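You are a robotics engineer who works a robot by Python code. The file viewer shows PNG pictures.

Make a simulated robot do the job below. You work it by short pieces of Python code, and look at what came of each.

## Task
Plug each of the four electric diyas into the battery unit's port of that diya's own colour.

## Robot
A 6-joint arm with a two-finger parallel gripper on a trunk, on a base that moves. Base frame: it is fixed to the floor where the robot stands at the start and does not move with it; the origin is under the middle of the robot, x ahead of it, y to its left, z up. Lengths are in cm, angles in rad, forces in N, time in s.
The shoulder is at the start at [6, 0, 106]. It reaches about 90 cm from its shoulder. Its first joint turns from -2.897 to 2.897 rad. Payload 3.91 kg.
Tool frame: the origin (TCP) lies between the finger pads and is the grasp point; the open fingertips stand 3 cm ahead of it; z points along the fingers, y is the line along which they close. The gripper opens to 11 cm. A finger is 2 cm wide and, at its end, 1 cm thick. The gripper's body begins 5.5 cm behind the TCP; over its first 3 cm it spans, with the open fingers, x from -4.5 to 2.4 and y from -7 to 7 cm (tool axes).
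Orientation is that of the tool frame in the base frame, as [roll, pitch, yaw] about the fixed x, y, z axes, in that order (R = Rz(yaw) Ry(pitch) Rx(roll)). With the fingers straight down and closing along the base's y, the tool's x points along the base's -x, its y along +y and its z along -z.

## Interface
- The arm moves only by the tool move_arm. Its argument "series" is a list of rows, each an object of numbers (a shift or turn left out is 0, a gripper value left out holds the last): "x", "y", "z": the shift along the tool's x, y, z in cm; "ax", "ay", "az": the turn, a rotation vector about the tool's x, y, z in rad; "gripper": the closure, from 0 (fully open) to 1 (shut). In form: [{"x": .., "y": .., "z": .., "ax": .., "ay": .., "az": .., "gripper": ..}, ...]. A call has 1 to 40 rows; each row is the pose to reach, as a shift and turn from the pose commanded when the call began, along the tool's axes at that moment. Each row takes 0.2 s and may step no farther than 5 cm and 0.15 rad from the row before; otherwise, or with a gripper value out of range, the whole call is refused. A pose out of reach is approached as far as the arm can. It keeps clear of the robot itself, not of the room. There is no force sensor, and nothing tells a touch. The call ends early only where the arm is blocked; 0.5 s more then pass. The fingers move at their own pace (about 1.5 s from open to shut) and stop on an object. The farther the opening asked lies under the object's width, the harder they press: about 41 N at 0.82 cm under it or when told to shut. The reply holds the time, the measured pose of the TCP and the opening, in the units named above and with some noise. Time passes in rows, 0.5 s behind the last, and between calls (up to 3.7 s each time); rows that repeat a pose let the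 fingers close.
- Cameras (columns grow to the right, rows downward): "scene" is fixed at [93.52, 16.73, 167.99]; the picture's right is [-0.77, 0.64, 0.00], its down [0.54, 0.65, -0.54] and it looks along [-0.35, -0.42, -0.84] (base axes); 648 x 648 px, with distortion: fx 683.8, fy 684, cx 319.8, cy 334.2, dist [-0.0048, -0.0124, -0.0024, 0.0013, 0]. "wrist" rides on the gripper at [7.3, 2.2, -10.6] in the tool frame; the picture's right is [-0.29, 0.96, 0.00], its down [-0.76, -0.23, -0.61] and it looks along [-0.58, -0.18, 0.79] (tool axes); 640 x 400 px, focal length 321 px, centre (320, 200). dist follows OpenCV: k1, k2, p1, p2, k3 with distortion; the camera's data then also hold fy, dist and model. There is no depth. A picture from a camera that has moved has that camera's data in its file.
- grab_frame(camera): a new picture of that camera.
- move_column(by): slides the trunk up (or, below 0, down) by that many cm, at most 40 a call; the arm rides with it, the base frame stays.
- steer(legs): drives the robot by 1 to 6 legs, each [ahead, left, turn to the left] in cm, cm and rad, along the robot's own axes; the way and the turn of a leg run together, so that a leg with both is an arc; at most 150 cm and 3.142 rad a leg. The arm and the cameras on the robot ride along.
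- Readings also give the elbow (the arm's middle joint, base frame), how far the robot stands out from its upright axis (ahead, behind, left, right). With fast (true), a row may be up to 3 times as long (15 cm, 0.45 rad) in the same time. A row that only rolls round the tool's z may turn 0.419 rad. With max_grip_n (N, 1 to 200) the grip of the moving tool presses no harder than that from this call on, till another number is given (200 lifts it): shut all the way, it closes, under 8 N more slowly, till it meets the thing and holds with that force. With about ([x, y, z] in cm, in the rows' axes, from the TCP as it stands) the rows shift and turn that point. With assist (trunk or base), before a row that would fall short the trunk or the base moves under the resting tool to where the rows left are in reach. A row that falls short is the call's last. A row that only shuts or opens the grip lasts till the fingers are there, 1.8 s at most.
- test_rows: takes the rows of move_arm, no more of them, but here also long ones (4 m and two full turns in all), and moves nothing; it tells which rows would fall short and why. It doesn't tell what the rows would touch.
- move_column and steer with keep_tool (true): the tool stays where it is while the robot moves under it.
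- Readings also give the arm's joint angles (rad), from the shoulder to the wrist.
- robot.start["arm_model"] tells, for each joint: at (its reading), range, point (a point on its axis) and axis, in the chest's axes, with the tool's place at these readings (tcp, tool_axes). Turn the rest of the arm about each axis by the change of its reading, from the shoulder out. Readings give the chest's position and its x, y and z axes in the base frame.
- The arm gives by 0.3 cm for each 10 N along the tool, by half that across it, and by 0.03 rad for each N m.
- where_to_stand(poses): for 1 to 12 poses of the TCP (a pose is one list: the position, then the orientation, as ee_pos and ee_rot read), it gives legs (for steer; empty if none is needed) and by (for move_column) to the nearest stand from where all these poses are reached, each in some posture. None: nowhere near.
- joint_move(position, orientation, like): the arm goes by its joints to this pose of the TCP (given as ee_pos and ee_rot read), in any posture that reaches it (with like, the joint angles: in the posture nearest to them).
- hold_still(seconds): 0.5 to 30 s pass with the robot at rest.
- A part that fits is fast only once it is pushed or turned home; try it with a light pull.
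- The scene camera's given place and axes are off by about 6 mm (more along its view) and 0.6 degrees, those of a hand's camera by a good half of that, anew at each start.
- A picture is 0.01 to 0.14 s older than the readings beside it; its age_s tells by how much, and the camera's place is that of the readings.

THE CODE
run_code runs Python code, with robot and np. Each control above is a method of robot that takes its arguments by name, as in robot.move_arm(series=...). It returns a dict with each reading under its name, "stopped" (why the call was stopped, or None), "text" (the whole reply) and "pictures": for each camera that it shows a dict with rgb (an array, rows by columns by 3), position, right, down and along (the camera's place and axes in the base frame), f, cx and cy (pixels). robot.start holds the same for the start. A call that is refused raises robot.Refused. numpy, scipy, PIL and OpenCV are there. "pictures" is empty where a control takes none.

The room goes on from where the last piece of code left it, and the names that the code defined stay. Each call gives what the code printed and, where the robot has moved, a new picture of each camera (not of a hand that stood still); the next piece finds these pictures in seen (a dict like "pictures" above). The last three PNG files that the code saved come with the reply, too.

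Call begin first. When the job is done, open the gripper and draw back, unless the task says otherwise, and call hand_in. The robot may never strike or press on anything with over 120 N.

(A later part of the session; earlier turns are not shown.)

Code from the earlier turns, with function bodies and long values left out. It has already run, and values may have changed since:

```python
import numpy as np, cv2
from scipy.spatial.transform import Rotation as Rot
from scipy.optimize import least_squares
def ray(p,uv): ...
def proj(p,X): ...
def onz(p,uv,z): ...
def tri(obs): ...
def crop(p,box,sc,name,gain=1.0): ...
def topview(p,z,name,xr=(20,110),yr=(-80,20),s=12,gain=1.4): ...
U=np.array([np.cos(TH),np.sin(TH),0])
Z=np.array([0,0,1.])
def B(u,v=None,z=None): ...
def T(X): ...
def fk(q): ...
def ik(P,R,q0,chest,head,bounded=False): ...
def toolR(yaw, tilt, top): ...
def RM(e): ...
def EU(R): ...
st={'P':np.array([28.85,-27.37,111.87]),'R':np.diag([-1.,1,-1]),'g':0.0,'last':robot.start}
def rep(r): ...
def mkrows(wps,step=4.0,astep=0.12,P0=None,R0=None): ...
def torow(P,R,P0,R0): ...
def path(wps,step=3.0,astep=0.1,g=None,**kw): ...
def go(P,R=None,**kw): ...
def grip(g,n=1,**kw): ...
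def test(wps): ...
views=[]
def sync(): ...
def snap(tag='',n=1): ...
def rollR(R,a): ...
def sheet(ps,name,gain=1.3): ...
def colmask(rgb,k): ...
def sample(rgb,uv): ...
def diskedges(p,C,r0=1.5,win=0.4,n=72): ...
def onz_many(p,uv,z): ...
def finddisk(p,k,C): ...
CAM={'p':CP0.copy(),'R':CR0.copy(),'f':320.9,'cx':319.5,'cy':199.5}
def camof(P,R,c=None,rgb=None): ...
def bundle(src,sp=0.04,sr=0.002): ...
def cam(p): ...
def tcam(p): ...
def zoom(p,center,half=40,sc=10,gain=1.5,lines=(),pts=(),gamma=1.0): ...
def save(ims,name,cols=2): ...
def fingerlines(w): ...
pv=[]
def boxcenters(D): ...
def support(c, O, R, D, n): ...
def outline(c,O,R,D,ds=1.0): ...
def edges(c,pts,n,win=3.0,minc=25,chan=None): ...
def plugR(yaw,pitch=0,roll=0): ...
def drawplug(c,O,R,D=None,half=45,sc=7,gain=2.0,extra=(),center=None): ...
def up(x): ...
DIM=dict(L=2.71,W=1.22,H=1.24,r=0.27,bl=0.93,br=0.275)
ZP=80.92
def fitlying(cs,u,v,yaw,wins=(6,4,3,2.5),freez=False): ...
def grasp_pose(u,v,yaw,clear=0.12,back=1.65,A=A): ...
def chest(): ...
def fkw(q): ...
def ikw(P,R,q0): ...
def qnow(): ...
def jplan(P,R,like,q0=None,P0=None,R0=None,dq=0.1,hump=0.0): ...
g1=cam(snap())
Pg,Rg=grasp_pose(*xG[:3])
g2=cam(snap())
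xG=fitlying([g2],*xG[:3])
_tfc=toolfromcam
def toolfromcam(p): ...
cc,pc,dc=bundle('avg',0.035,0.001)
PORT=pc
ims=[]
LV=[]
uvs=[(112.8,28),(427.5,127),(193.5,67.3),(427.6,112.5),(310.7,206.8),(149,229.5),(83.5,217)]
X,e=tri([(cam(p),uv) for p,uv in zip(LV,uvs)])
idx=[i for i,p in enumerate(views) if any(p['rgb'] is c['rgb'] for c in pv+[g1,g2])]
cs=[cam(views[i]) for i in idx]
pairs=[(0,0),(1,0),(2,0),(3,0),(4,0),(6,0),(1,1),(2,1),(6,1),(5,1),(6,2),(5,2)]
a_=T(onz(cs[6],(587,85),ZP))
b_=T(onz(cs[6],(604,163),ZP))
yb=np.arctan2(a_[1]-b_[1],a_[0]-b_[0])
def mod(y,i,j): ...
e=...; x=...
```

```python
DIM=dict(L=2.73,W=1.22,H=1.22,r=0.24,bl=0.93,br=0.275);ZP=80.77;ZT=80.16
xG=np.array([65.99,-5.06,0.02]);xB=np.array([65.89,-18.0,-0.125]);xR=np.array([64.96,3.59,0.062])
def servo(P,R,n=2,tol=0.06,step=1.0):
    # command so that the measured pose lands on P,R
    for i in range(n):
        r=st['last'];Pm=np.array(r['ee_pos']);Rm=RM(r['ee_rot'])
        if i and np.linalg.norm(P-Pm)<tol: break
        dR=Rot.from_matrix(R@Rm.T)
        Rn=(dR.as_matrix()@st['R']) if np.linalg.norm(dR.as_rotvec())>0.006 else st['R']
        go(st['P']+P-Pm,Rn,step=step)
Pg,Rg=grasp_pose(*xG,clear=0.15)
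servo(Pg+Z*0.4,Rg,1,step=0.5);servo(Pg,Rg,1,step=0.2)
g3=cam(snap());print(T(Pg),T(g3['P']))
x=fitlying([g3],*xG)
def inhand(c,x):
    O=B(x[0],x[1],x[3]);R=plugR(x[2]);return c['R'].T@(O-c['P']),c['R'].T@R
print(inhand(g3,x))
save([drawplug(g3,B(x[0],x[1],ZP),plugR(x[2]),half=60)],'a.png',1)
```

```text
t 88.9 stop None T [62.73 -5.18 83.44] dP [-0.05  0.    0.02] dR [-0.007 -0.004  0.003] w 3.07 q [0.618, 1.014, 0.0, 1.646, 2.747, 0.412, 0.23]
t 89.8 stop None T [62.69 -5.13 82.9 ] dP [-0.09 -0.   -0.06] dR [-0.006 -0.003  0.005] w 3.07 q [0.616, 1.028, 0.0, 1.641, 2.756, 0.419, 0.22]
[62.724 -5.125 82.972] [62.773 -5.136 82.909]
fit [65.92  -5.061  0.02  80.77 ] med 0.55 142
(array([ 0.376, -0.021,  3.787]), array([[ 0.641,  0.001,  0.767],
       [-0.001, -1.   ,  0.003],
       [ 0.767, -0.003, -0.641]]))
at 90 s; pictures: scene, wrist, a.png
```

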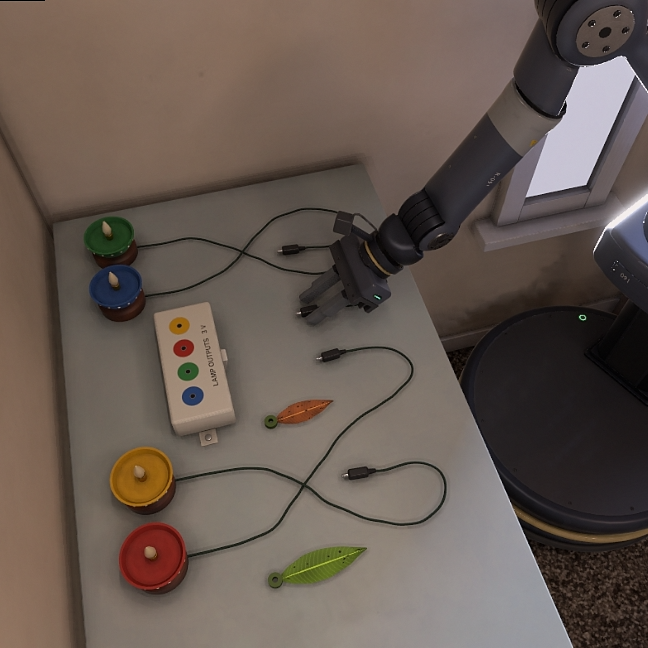

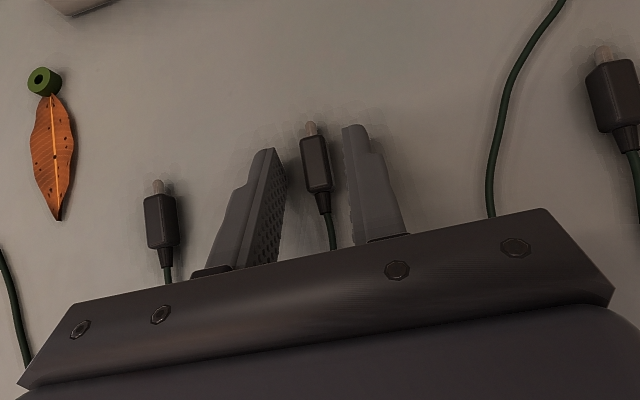

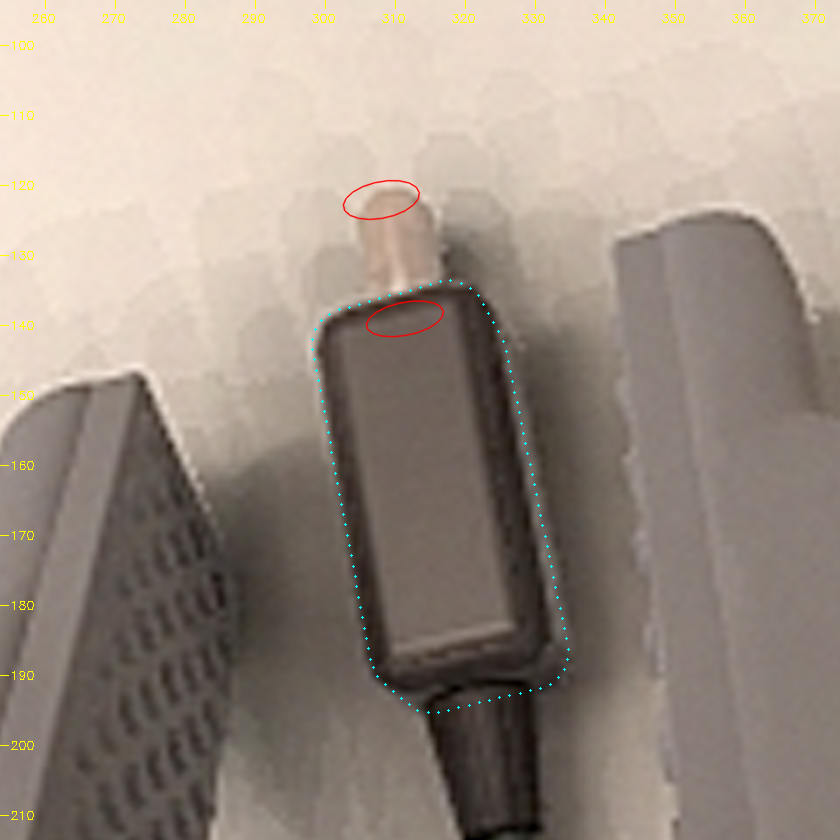

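```python
go(st['P']-0.13*U)
g4=cam(snap());x=fitlying([g4],*xG);HO,HR=inhand(g4,x);print(HO,(np.array([1,0,2.95])-HO)@HR,T(g4['P']))
grip(0.86);grip(1.0,1)
g5=cam(snap());print(views[-1]['w'],T(g5['P']))
t5=tcam(views[-1])
save([drawplug(tcam(views[-2]),HO,HR,half=55,sc=6),drawplug(t5,HO,HR,half=55,sc=6)],'a.png',2)
```

```text
t 91.0 stop None T [62.57 -5.12 82.79] dP [-0.07  0.01 -0.17] dR [-0.006 -0.003  0.005] w 3.07 q [0.618, 1.026, 0.0, 1.648, 2.758, 0.424, 0.216]
fit [65.896 -5.024  0.02  80.77 ] med 0.49 136
[ 0.559 -0.015  3.846] [-0.403 -0.012  0.913] [62.59  -5.097 82.811]
t 92.0 stop None T [62.47 -5.03 82.91] dP [-0.17  0.1  -0.05] dR [-0.006 -0.003  0.005] w 1.55 q [0.618, 1.025, 0.0, 1.649, 2.759, 0.422, 0.216]
t 92.7 stop None T [62.54 -5.07 82.88] dP [-0.11  0.06 -0.08] dR [-0.006 -0.003  0.005] w 1.18 q [0.62, 1.025, 0.0, 1.648, 2.756, 0.422, 0.218]
1.18 [62.564 -5.101 82.881]
at 93 s; pictures: scene, wrist, a.png
```

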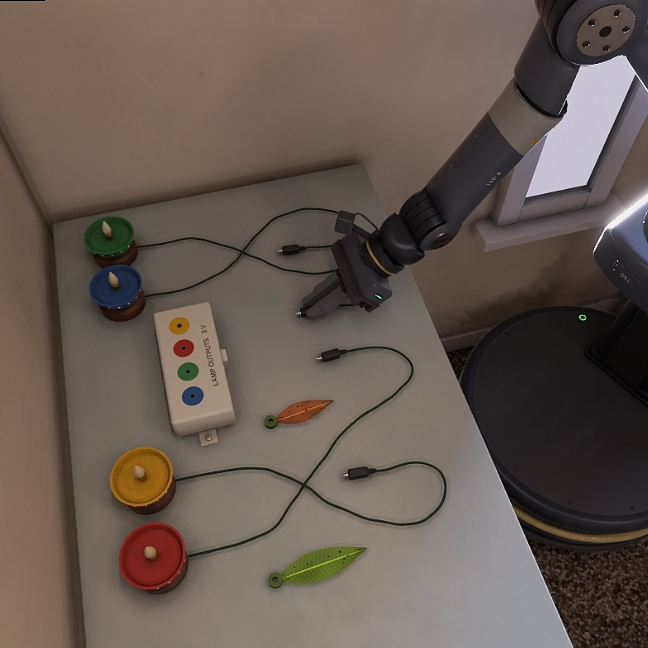

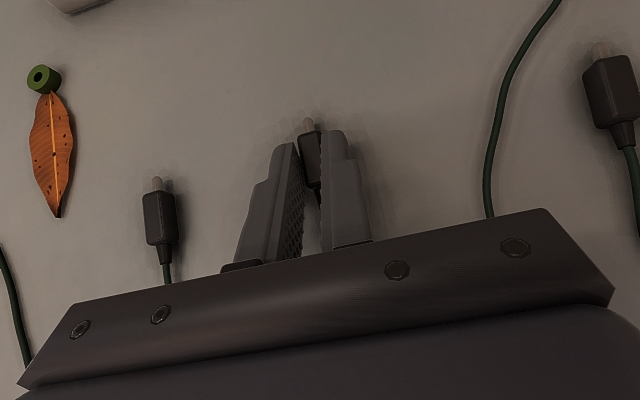

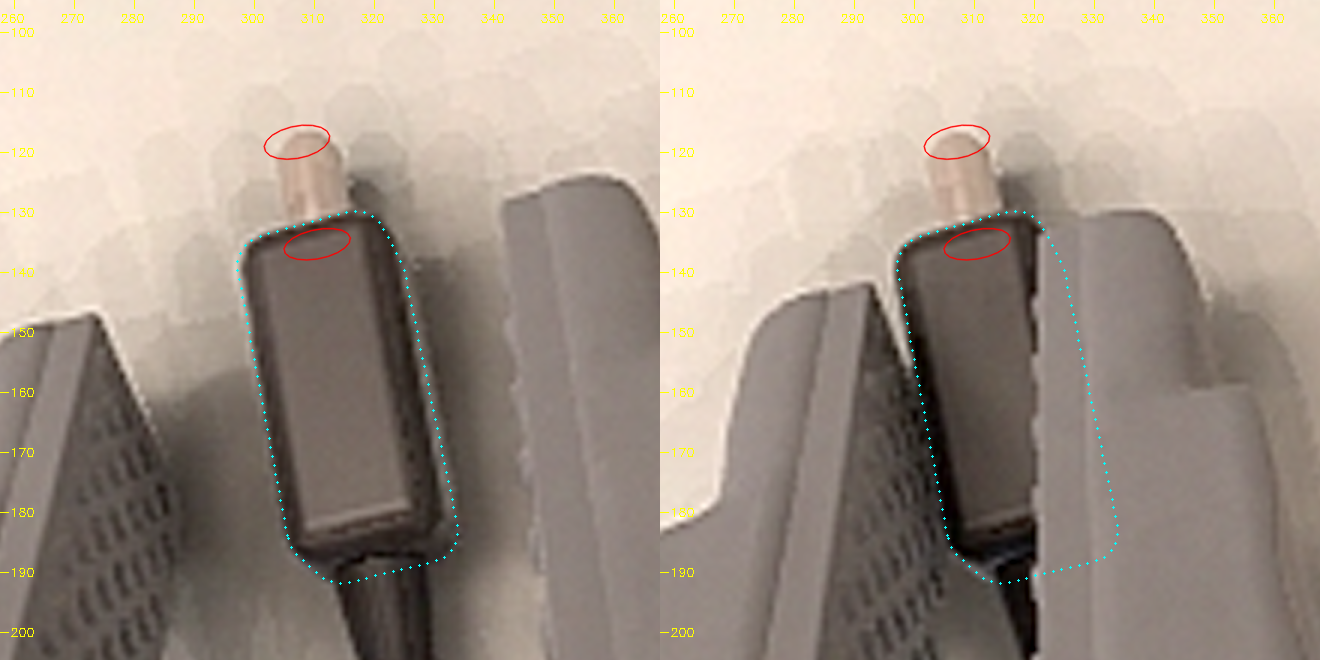

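```python
go(st['P']+Z*2,step=0.7);go(st['P']+Z*7+U*1,step=1.5)
p=snap();t6=tcam(p)
save([drawplug(t6,HO,HR,half=55,sc=6)],'a.png',1)
def insR(yaw,HR):
    # tool orientation with the plug pointing down and the camera on the near side
    R=toolR(yaw,np.radians(40),False);a=R@HR[:,0];v=np.cross(a,-Z)
    return Rot.from_rotvec(v/np.linalg.norm(v)*np.arcsin(np.linalg.norm(v))).as_matrix()@R
def tipP(k,h,R,HO,HR): return PORT[k]+Z*h-R@(HO+HR[:,0]*DIM['bl'])
Ri=insR(0,HR);Pi=tipP('G',6,Ri,HO,HR);print(T(Pi))
w=jplan(Pi-U*3,Ri,[0.45,1.1,0,0.8,0,0.5,0],hump=2)
for P,R in w[::3]: print(T(P),T(R[:,2]),'plug',T(R@HR[:,0]))
```

```text
t 94.2 stop None T [62.46 -5.02 84.91] dP [-0.18  0.1  -0.05] dR [-0.007 -0.001  0.003] w 1.18 q [0.62, 0.972, 0.0, 1.665, 2.721, 0.389, 0.257]
t 95.7 stop None T [63.57 -4.91 92.01] dP [-0.07  0.22  0.05] dR [-0.007 -0.001  0.005] w 1.18 q [0.611, 0.808, 0.0, 1.655, 2.457, 0.237, 0.541]
[82.258  3.137 94.782]
qa [0.616 0.811 0.    1.653 2.436 0.238 0.566] qb [ 0.421  1.071  0.     0.89  -0.012  0.483  0.019] min j6 0.26 max step 0.11
[64.266 -4.796 92.32 ] [ 0.773  0.041 -0.634] plug [0.993 0.117 0.009]
[66.14  -3.804 93.372] [ 0.78   0.126 -0.613] plug [ 0.914  0.406 -0.004]
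[68.014 -2.813 94.289] [ 0.765  0.199 -0.612] plug [ 0.762  0.641 -0.09 ]
[69.888 -1.821 94.989] [ 0.734  0.251 -0.631] plug [ 0.569  0.787 -0.241]
[71.762 -0.83  95.422] [ 0.695  0.271 -0.666] plug [ 0.366  0.823 -0.434]
[73.636  0.162 95.574] [ 0.659  0.255 -0.708] plug [ 0.188  0.746 -0.639]
[75.51   1.154 95.473] [ 0.634  0.201 -0.747] plug [ 0.06   0.565 -0.823]
[77.384  2.145 95.179] [ 0.627  0.114 -0.77 ] plug [-0.003  0.304 -0.953]
[79.258  3.137 94.782] [ 0.642  0.001 -0.766] plug [ 0.  0. -1.]
at 96 s; pictures: scene, wrist, a.png
```

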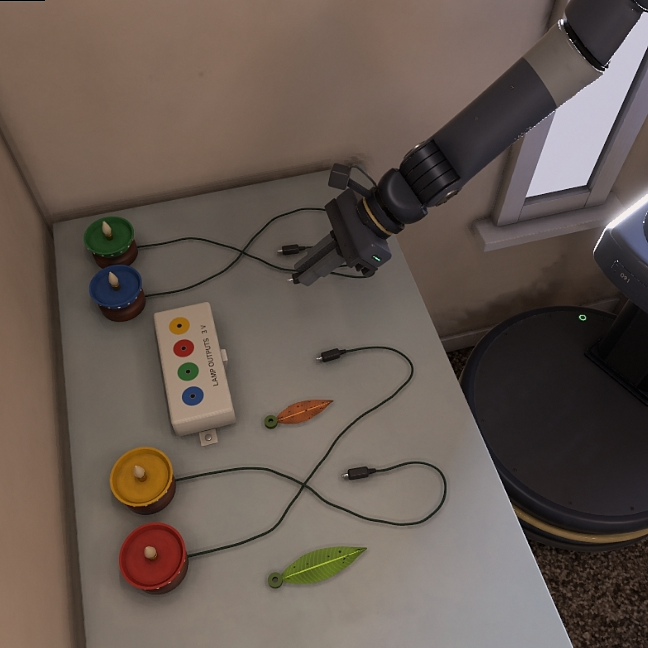

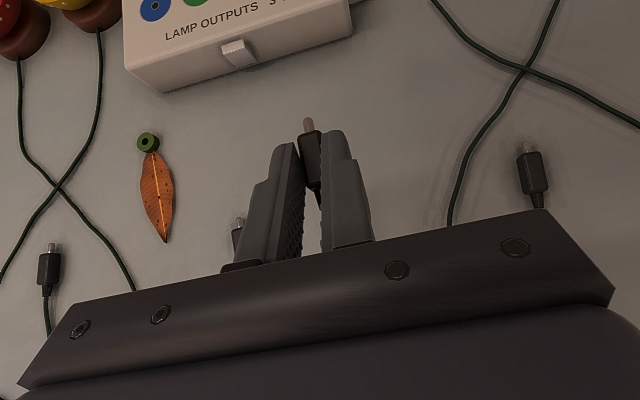

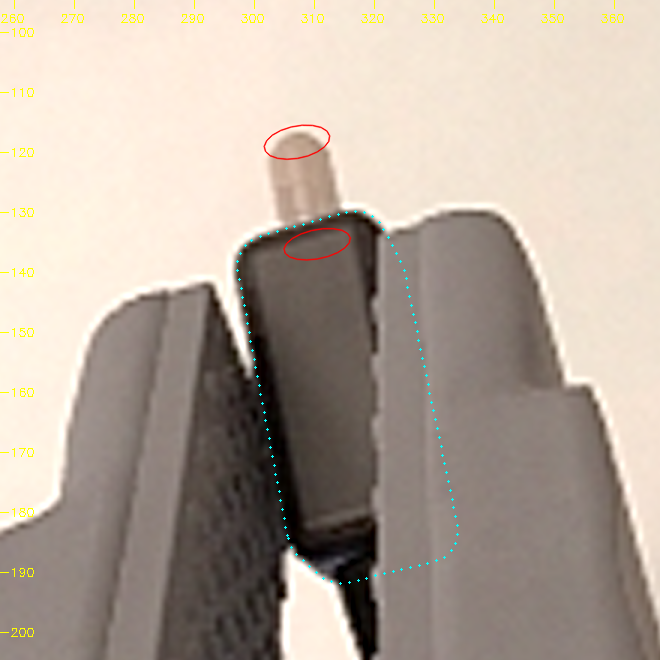

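```python
path(w[:13],astep=0.14)
def scene(name='s.png',box=(50,150,500,620),sc=2,gain=1.5):
    p=robot.grab_frame(camera='scene')['pictures']['scene'];crop(p,box,sc,name,gain);return p
scene();
```

```text
t 99.4 stop None T [71.68 -0.76 95.41] dP [-0.08  0.07 -0.01] dR [-0.005 -0.008  0.006] w 1.14 q [0.6, 0.904, 0.0, 1.278, 1.15, 0.436, 0.236]
at 99 s; pictures: scene, wrist, s.png
```

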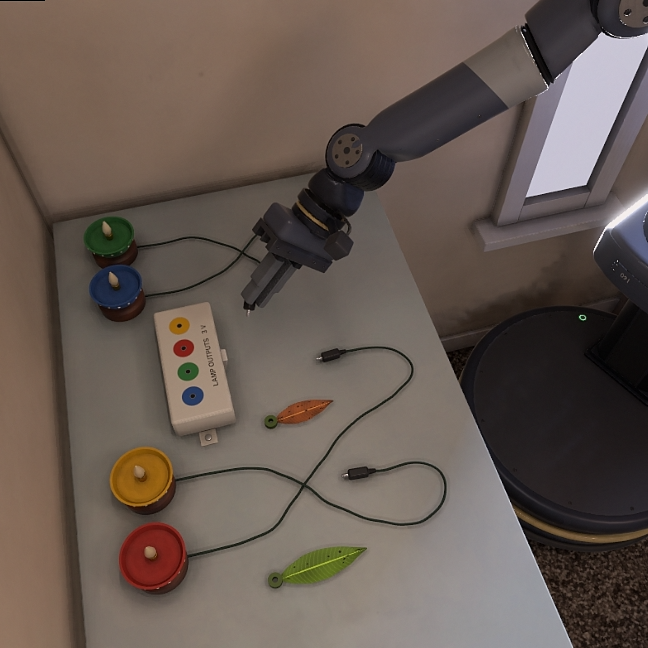

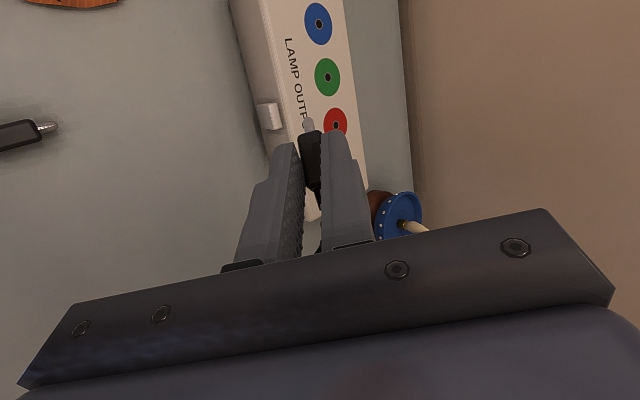

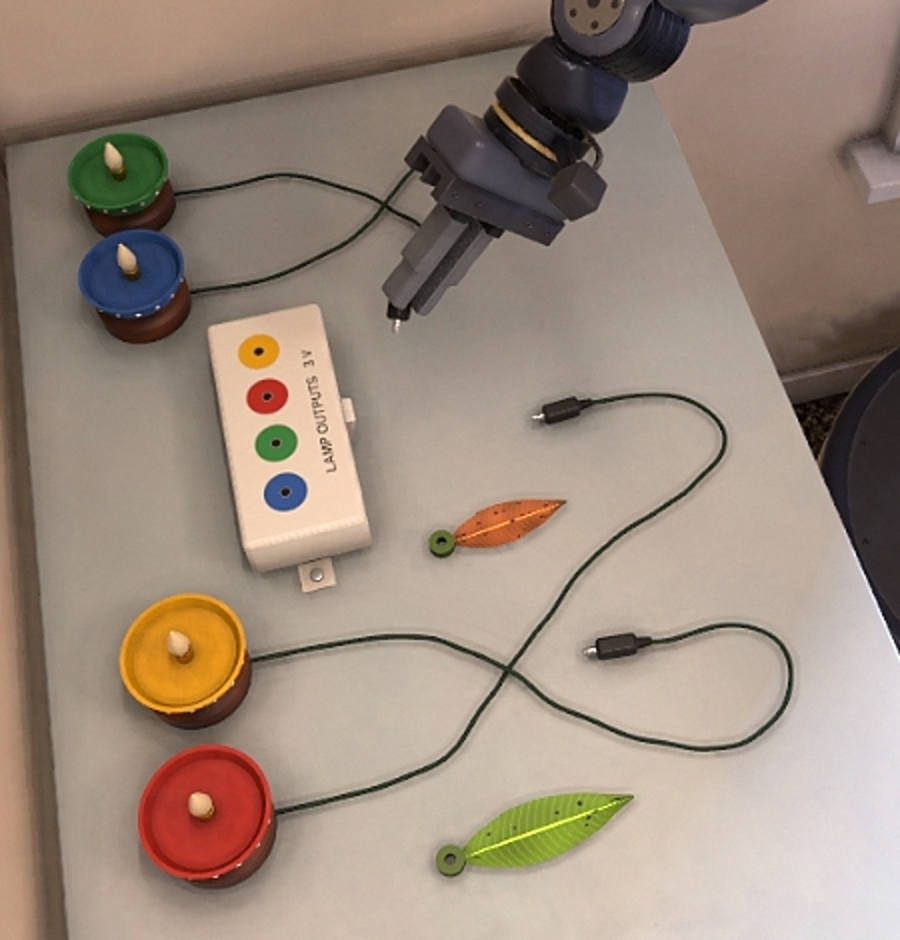

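```python
p=snap();im1=drawplug(tcam(p),HO,HR,half=55,sc=6,gain=2.5)
path(w[13:],astep=0.14)
p=snap();im2=drawplug(tcam(p),HO,HR,half=55,sc=6,gain=2.5)
save([im1,im2],'a.png');scene();
```

```text
t 103.6 stop None T [79.07  3.26 94.65] dP [-0.19  0.12 -0.13] dR [-0.002 -0.005  0.002] w 1.14 q [0.421, 1.066, 0.0, 0.901, -0.01, 0.469, 0.014]
at 104 s; pictures: scene, wrist, a.png, s.png
```

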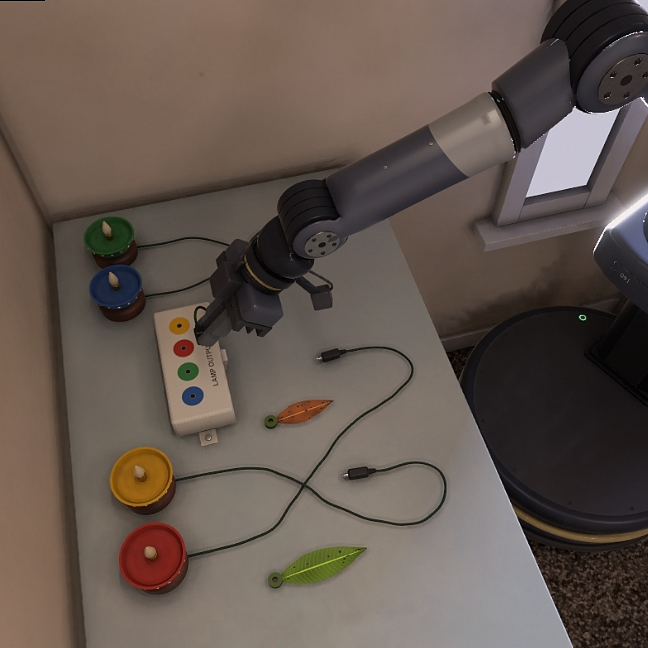

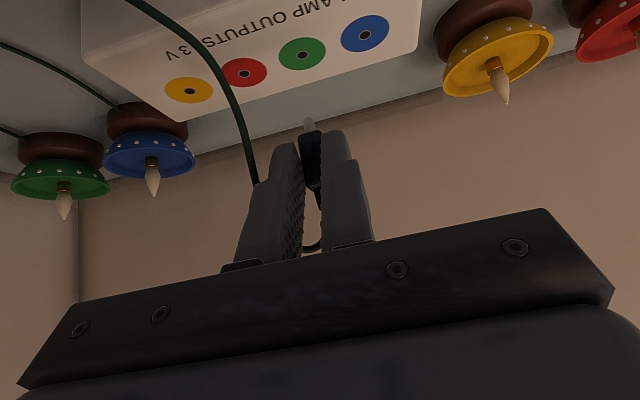

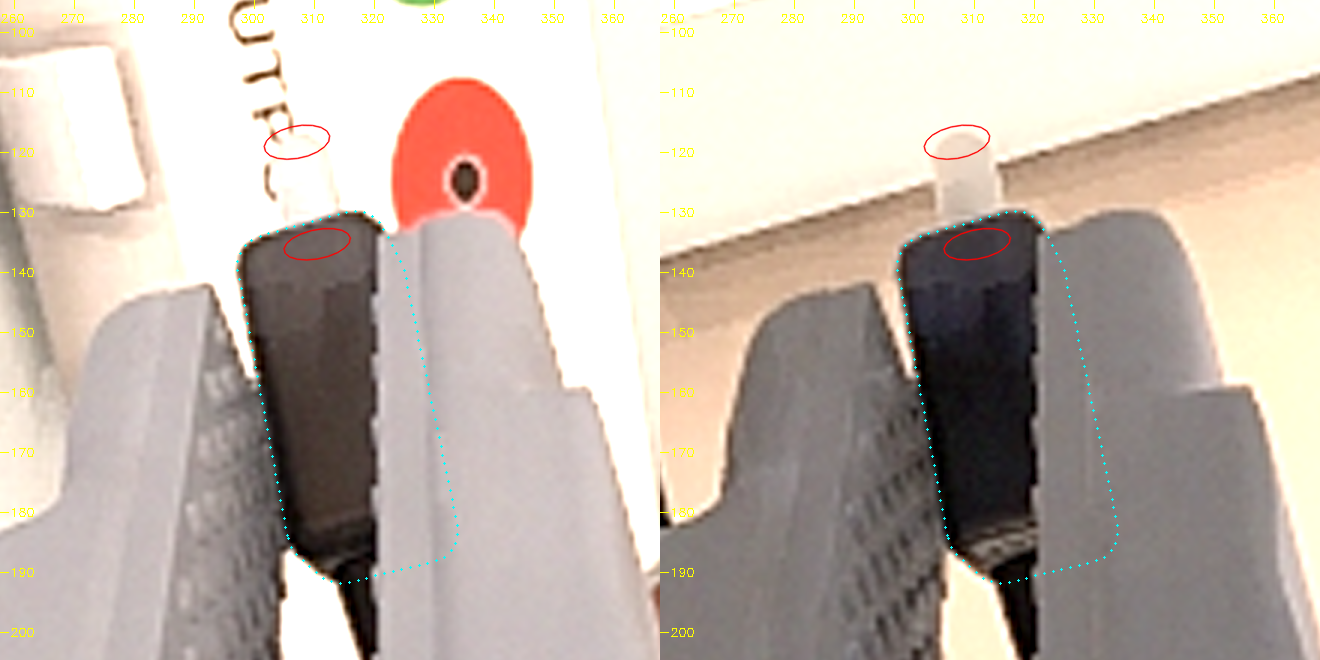

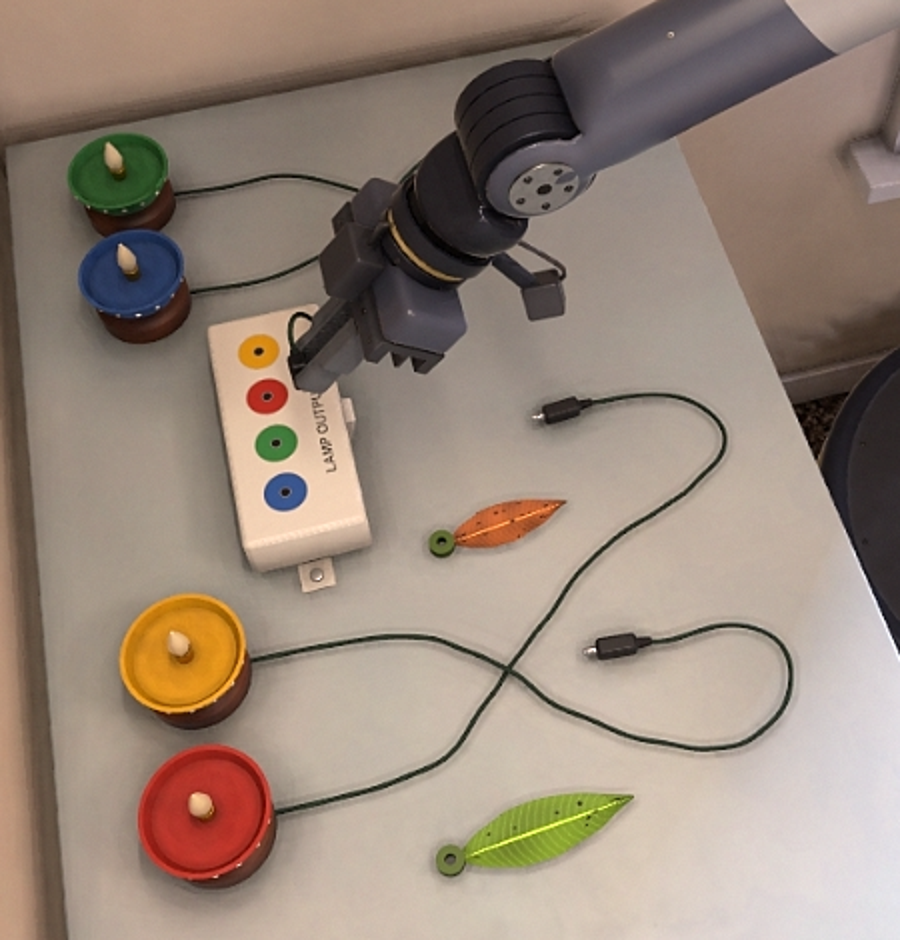

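```python
cen=np.mean([PORT[k] for k in 'YRGB'],0);dv=PORT['B']-PORT['Y'];dv[2]=0;dv/=np.linalg.norm(dv)
PORT={k:cen+dv*4.0*(i-1.5) for i,k in enumerate('YRGB')}
def locate(p,keys='YRGB',verbose=True):
    P0,R0=toolfromcam(p);x=np.zeros(7)
    def mk(x): return P0+x[:3],Rot.from_rotvec(x[3:6]).as_matrix()@R0
    for win in (0.55,0.45,0.4):
        c=camof(*mk(x),rgb=p['rgb']);E={}
        for k in keys:
            uv=proj(c,PORT[k])
            if not(0<uv[0]<640 and 0<uv[1]<400): continue
            m=colmask(p['rgb'],k)
            e=diskedges2(c,PORT[k],m,win)
            if len(e)>15: E[k]=e
        def f(x):
            c=camof(*mk(x));res=[]
            for k,e in E.items():
                X=onz_many(c,e,PORT[k][2]);d=X-PORT[k];r=np.linalg.norm(d,axis=1)
                t=np.cross(Z,d/r[:,None]);Q=PORT[k]+d/r[:,None]*1.5
                a=proj(c,Q);tt=proj(c,Q+0.01*t)-a;tt/=np.linalg.norm(tt,axis=1)[:,None]
                n=np.stack([tt[:,1],-tt[:,0]],1);n*=np.sign(((a-proj(c,PORT[k]))*n).sum(1))[:,None]
                res.append(((e-a)*n).sum(1)-x[6])
            return np.r_[np.concatenate(res)/0.3,np.repeat(x[:3]/0.06/4,16),np.repeat(x[3:6]/0.0012/4,16),x[6]/0.3]
        s=least_squares(f,x,loss='soft_l1');x=s.x
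    P,R=mk(x);c=camof(P,R,rgb=p['rgb']);c['P']=P;c['R']=R
    if verbose: print('loc',{k:len(e) for k,e in E.items()},'shift',T(x[:3]),x[3:],'med',round(0.3*np.median(abs(s.fun[:-97])),2))
    return c
def diskedges2(p,C,mask,win=0.4,n=72):
    ang=np.arange(n)*2*np.pi/n;rs=np.linspace(1.5-win,1.5+win,41)
    X=C+np.stack([np.outer(np.cos(ang),rs),np.outer(np.sin(ang),rs),np.zeros((n,41))],-1)
    uv=proj(p,X.reshape(-1,3)).reshape(n,41,2);c=sample(p['rgb'],uv)
    ci=c[:,:4].mean(1);co=c[:,-4:].mean(1);out=[]
    for i in range(n):
        if uv[i].min()<1 or uv[i,:,0].max()>638 or uv[i,:,1].max()>398: continue
        if not mask[int(round(uv[i,1,1])),int(round(uv[i,1,0]))]: continue
        o=co[i]
        if o.min()<55 or not(0.55<o[2]/o[0]<0.92) or not(0.7<o[1]/o[0]<0.95): continue
        d=o-ci[i];t=(c[i]-ci[i])@d/(d@d);j=np.argmax(t>0.5)
        if j==0 or t.min()<-0.4: continue
        f=(0.5-t[j-1])/(t[j]-t[j-1]);out.append(uv[i,j-1]+f*(uv[i,j]-uv[i,j-1]))
    return np.array(out)
def circ(C,r): return [C+r*np.array([np.cos(t),np.sin(t),0]) for t in np.linspace(0,6.283,40)]
def look(k,name='a.png',gain=1.7,show=True):
    p=snap();c=locate(p);O=c['P']+c['R']@HO;R=c['R']@HR;tip=O+R[:,0]*DIM['bl']
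    d=T(tip-PORT[k]);print('tip-port',d,'axis',T(R[:,0]),'ee',T(p['P']))
    if show:
        ctr=proj(c,tip)+[0,5]
        save([drawplug(c,O,R,half=45,sc=7,gain=gain,center=ctr,extra=[(circ(PORT[k],1.5),(255,255,0)),(circ(PORT[k],0.3),(255,0,255)),([tip,tip-Z*d[2]],(255,255,255))]),zoom(c,ctr,45,7,gain,gamma=0.8)],name)
    return d,c
HO[1]=-0.02
servo(tipP('G',1.5,Ri,HO,HR),Ri,1,step=1.2)
d,c=look('G')
```

```text
t 106.3 stop None T [82.44  3.24 90.25] dP [-0.01  0.18 -0.11] dR [-0.004 -0.009  0.007] w 1.14 q [0.421, 1.232, 0.0, 0.705, -0.009, 0.501, 0.014]
loc {'Y': 72, 'R': 49, 'G': 72, 'B': 72} shift [ 0.078  0.096 -0.033] [-0.    -0.002 -0.002 -0.012] med 0.06
tip-port [0.281 0.117 1.496] axis [ 0.006 -0.003 -1.   ] ee [82.438  3.259 90.25 ]
at 107 s; pictures: scene, wrist, a.png
```

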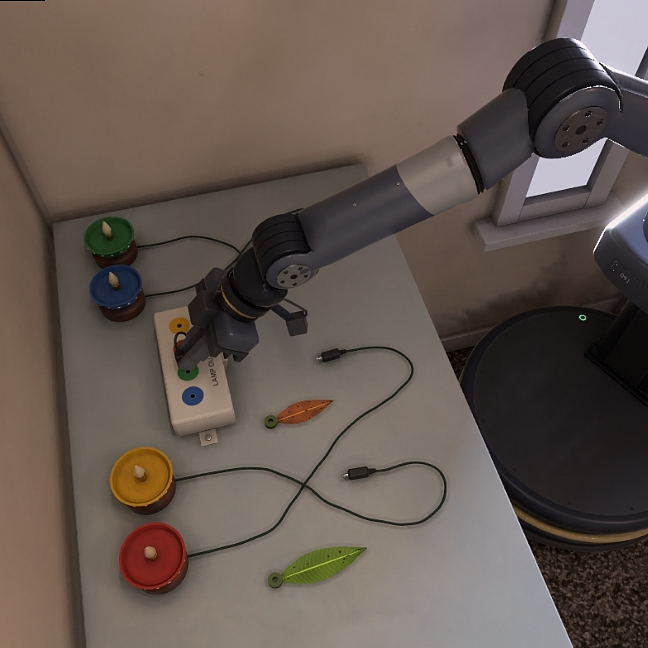

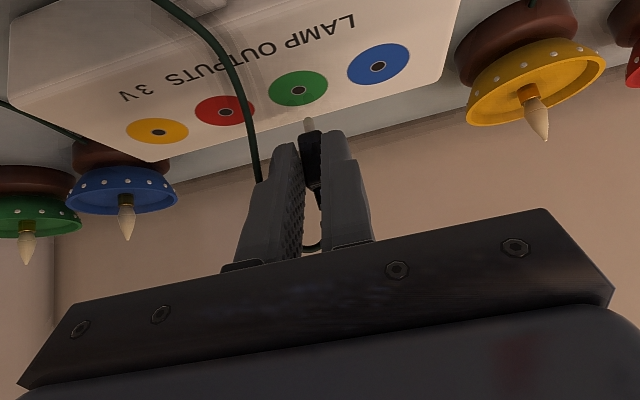

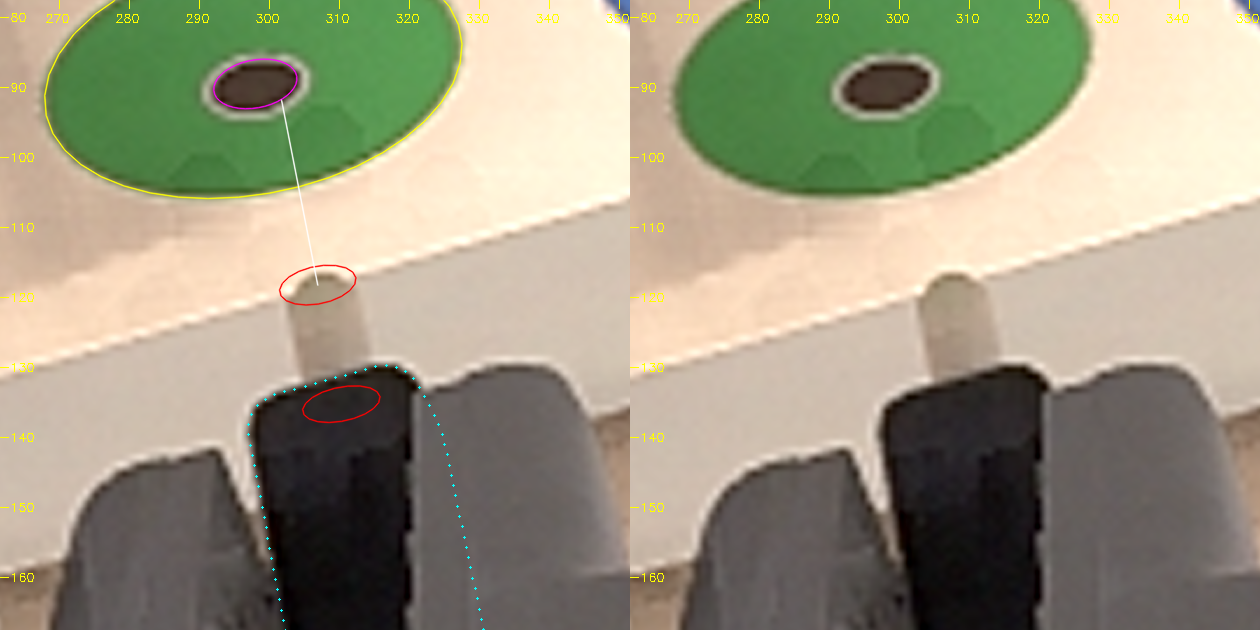

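```python
HO[1]=0.01
go(st['P']+B(-d[0],-d[1]-0.03,0.6-d[2]),step=0.4)
d,c=look('G',show=False)
go(st['P']+B(-d[0],-d[1],0.25-d[2]),step=0.2)
d,c=look('G')
```

```text
t 108.0 stop None T [82.11  3.1  89.59] dP [-0.06  0.18  0.13] dR [-0.004 -0.009  0.007] w 1.14 q [0.424, 1.234, 0.0, 0.73, -0.007, 0.475, 0.009]
loc {'Y': 72, 'R': 46, 'G': 69, 'B': 72} shift [ 0.035  0.012 -0.171] [-0.001 -0.001 -0.001 -0.001] med 0.07
tip-port [-0.081 -0.047  0.664] axis [ 0.007 -0.004 -1.   ] ee [82.11   3.086 89.61 ]
t 109.4 stop None T [82.18  3.18 89.07] dP [-0.07  0.22  0.02] dR [-0.004 -0.009  0.007] w 1.14 q [0.422, 1.243, 0.0, 0.723, -0.007, 0.473, 0.01]
loc {'Y': 72, 'R': 47, 'G': 59, 'B': 72} shift [ 0.081  0.025 -0.054] [-0.002 -0.001 -0.    -0.013] med 0.07
tip-port [0.01  0.033 0.273] axis [ 0.006 -0.003 -1.   ] ee [82.157  3.174 89.07 ]
at 110 s; pictures: scene, wrist, a.png
```

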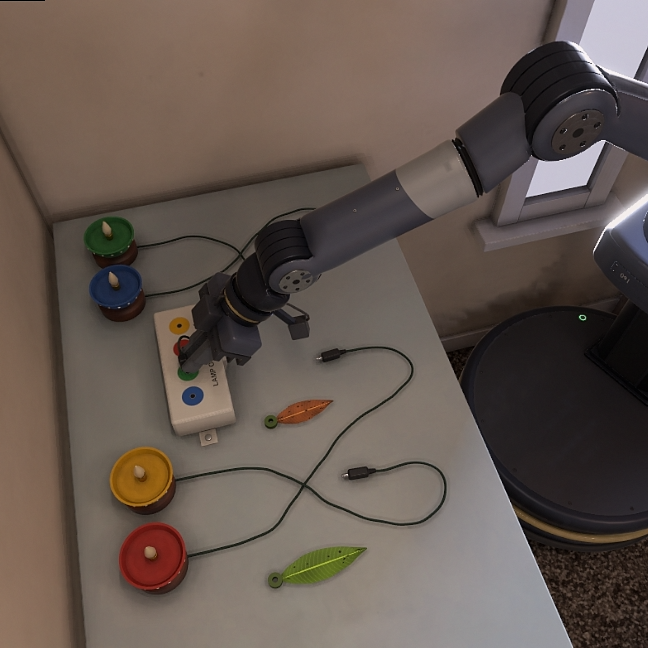

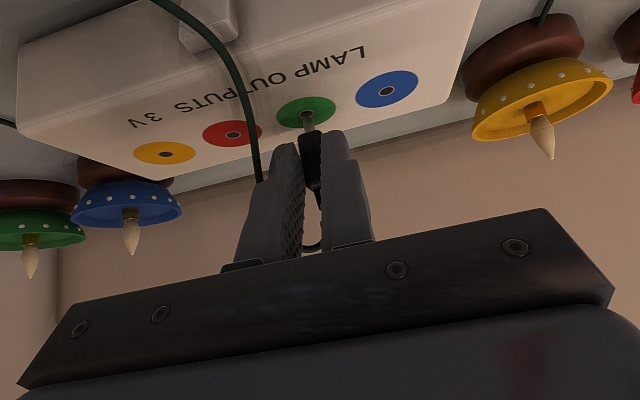

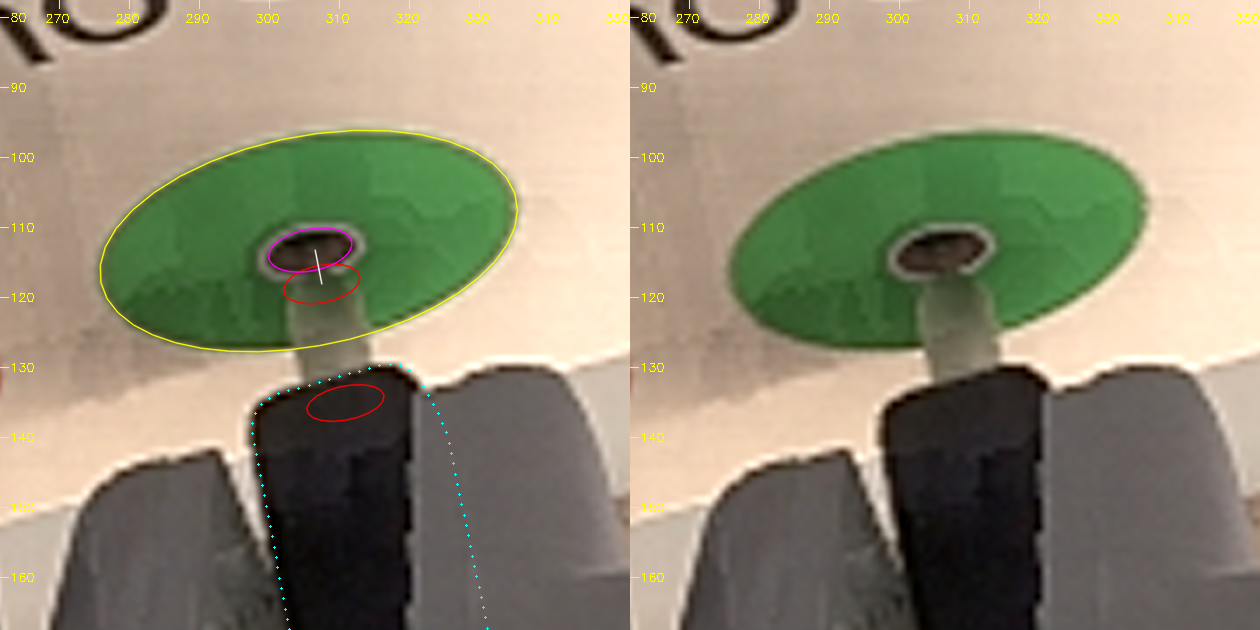

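```python
go(st['P']+B(0,-0.03,-0.35),step=0.12)
d,c=look('G','a.png')
go(st['P']+B(0,0,-0.3),step=0.12)
d,c=look('G','b.png')
```

```text
t 110.8 stop None T [82.01  3.09 88.79] dP [-0.24  0.16  0.09] dR [-0.006 -0.005  0.008] w 1.14 q [0.421, 1.248, 0.0, 0.723, -0.014, 0.473, 0.016]
loc {'Y': 72, 'R': 47, 'G': 50, 'B': 72} shift [ 0.068  0.049 -0.037] [-0.002 -0.001 -0.    -0.009] med 0.07
tip-port [-0.1    0.041 -0.005] axis [ 0.001 -0.006 -1.   ] ee [82.016  3.098 88.79 ]
t 112.1 stop None T [82.12  3.2  88.62] dP [-0.13  0.27  0.22] dR [-0.005 -0.008  0.009] w 1.14 q [0.421, 1.251, 0.0, 0.721, -0.016, 0.469, 0.017]
loc {'Y': 72, 'R': 47, 'G': 60, 'B': 72} shift [ 0.047  0.    -0.073] [-0.001 -0.001 -0.     0.021] med 0.07
tip-port [-0.097  0.043 -0.164] axis [ 0.005 -0.006 -1.   ] ee [82.123  3.202 88.62 ]
at 113 s; pictures: scene, wrist, a.png, b.png
```

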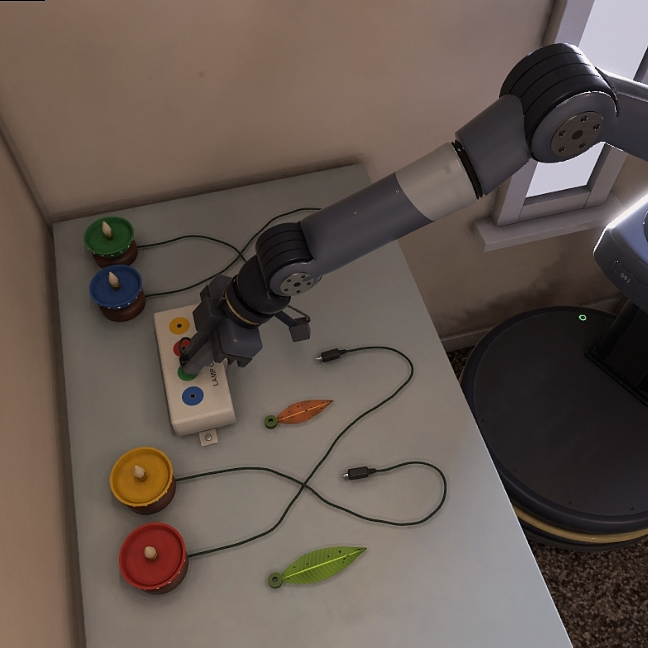

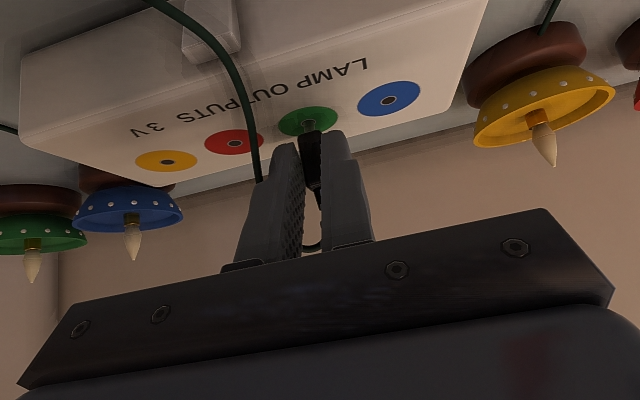

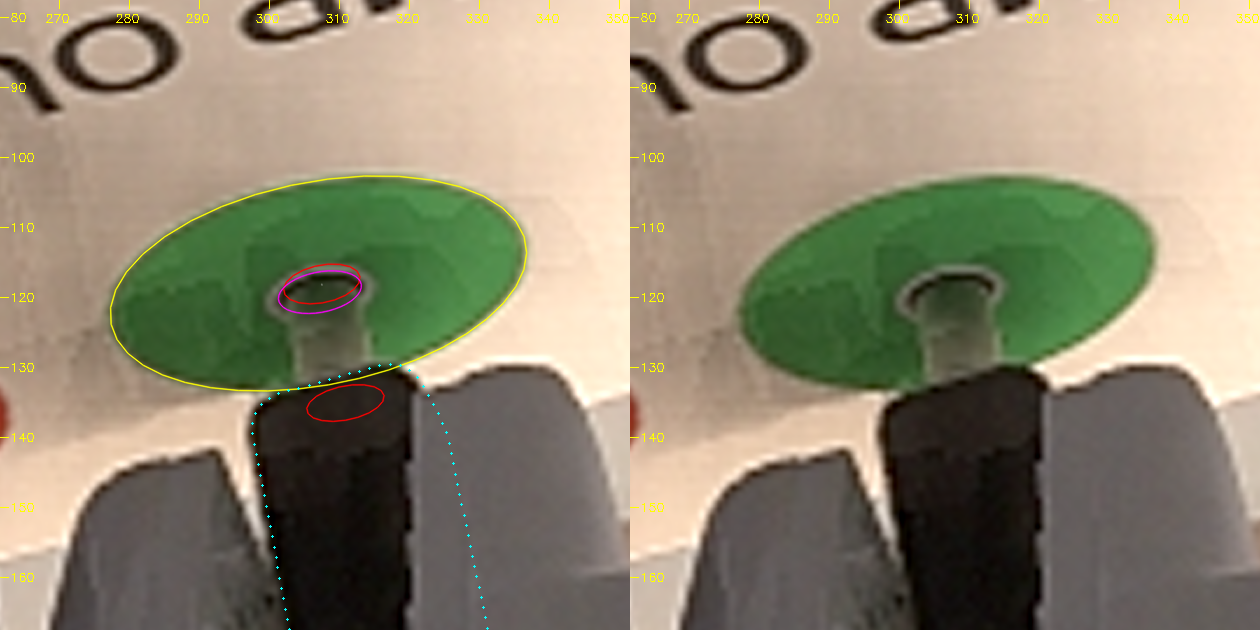

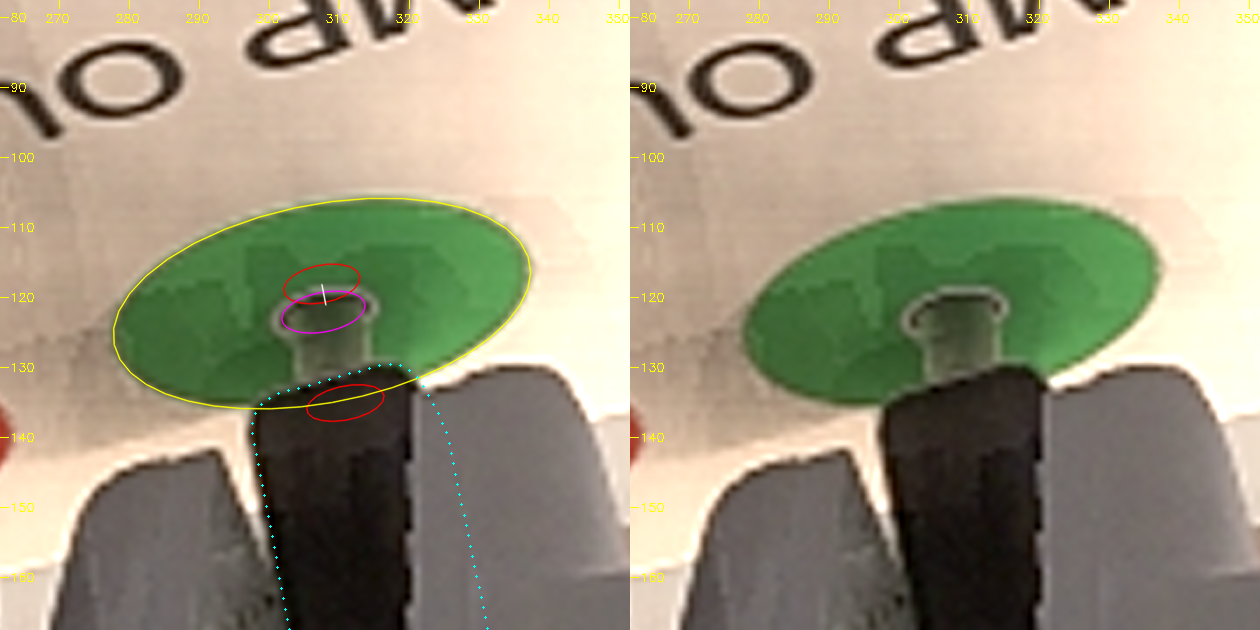

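```python
go(st['P']+B(0.06,-0.03,-0.3),step=0.12)
d,c=look('G','a.png')
go(st['P']+B(0,0,-0.3),step=0.12)
d,c=look('G','b.png')
```

```text
t 113.3 stop None T [82.17  3.14 88.43] dP [-0.14  0.24  0.33] dR [-0.005 -0.005  0.01 ] w 1.14 q [0.421, 1.255, 0.0, 0.717, -0.014, 0.469, 0.016]
loc {'Y': 72, 'R': 47, 'G': 50, 'B': 72} shift [-0.027  0.071 -0.049] [-0.001 -0.001 -0.001  0.003] med 0.07
tip-port [-0.097  0.043 -0.312] axis [ 0.004 -0.005 -1.   ] ee [82.174  3.138 88.42 ]
t 114.7 stop None T [81.96  3.23 88.43] dP [-0.35  0.32  0.63] dR [-0.004 -0.011  0.007] w 1.14 q [0.422, 1.255, 0.0, 0.724, -0.01, 0.457, 0.014]
loc {'Y': 72, 'R': 46, 'G': 35, 'B': 72} shift [ 0.056 -0.003 -0.047] [-0.001 -0.001  0.    -0.007] med 0.06
tip-port [-0.1    0.043 -0.414] axis [ 0.01  -0.005 -1.   ] ee [81.958  3.225 88.42 ]
at 115 s; pictures: scene, wrist, a.png, b.png
```

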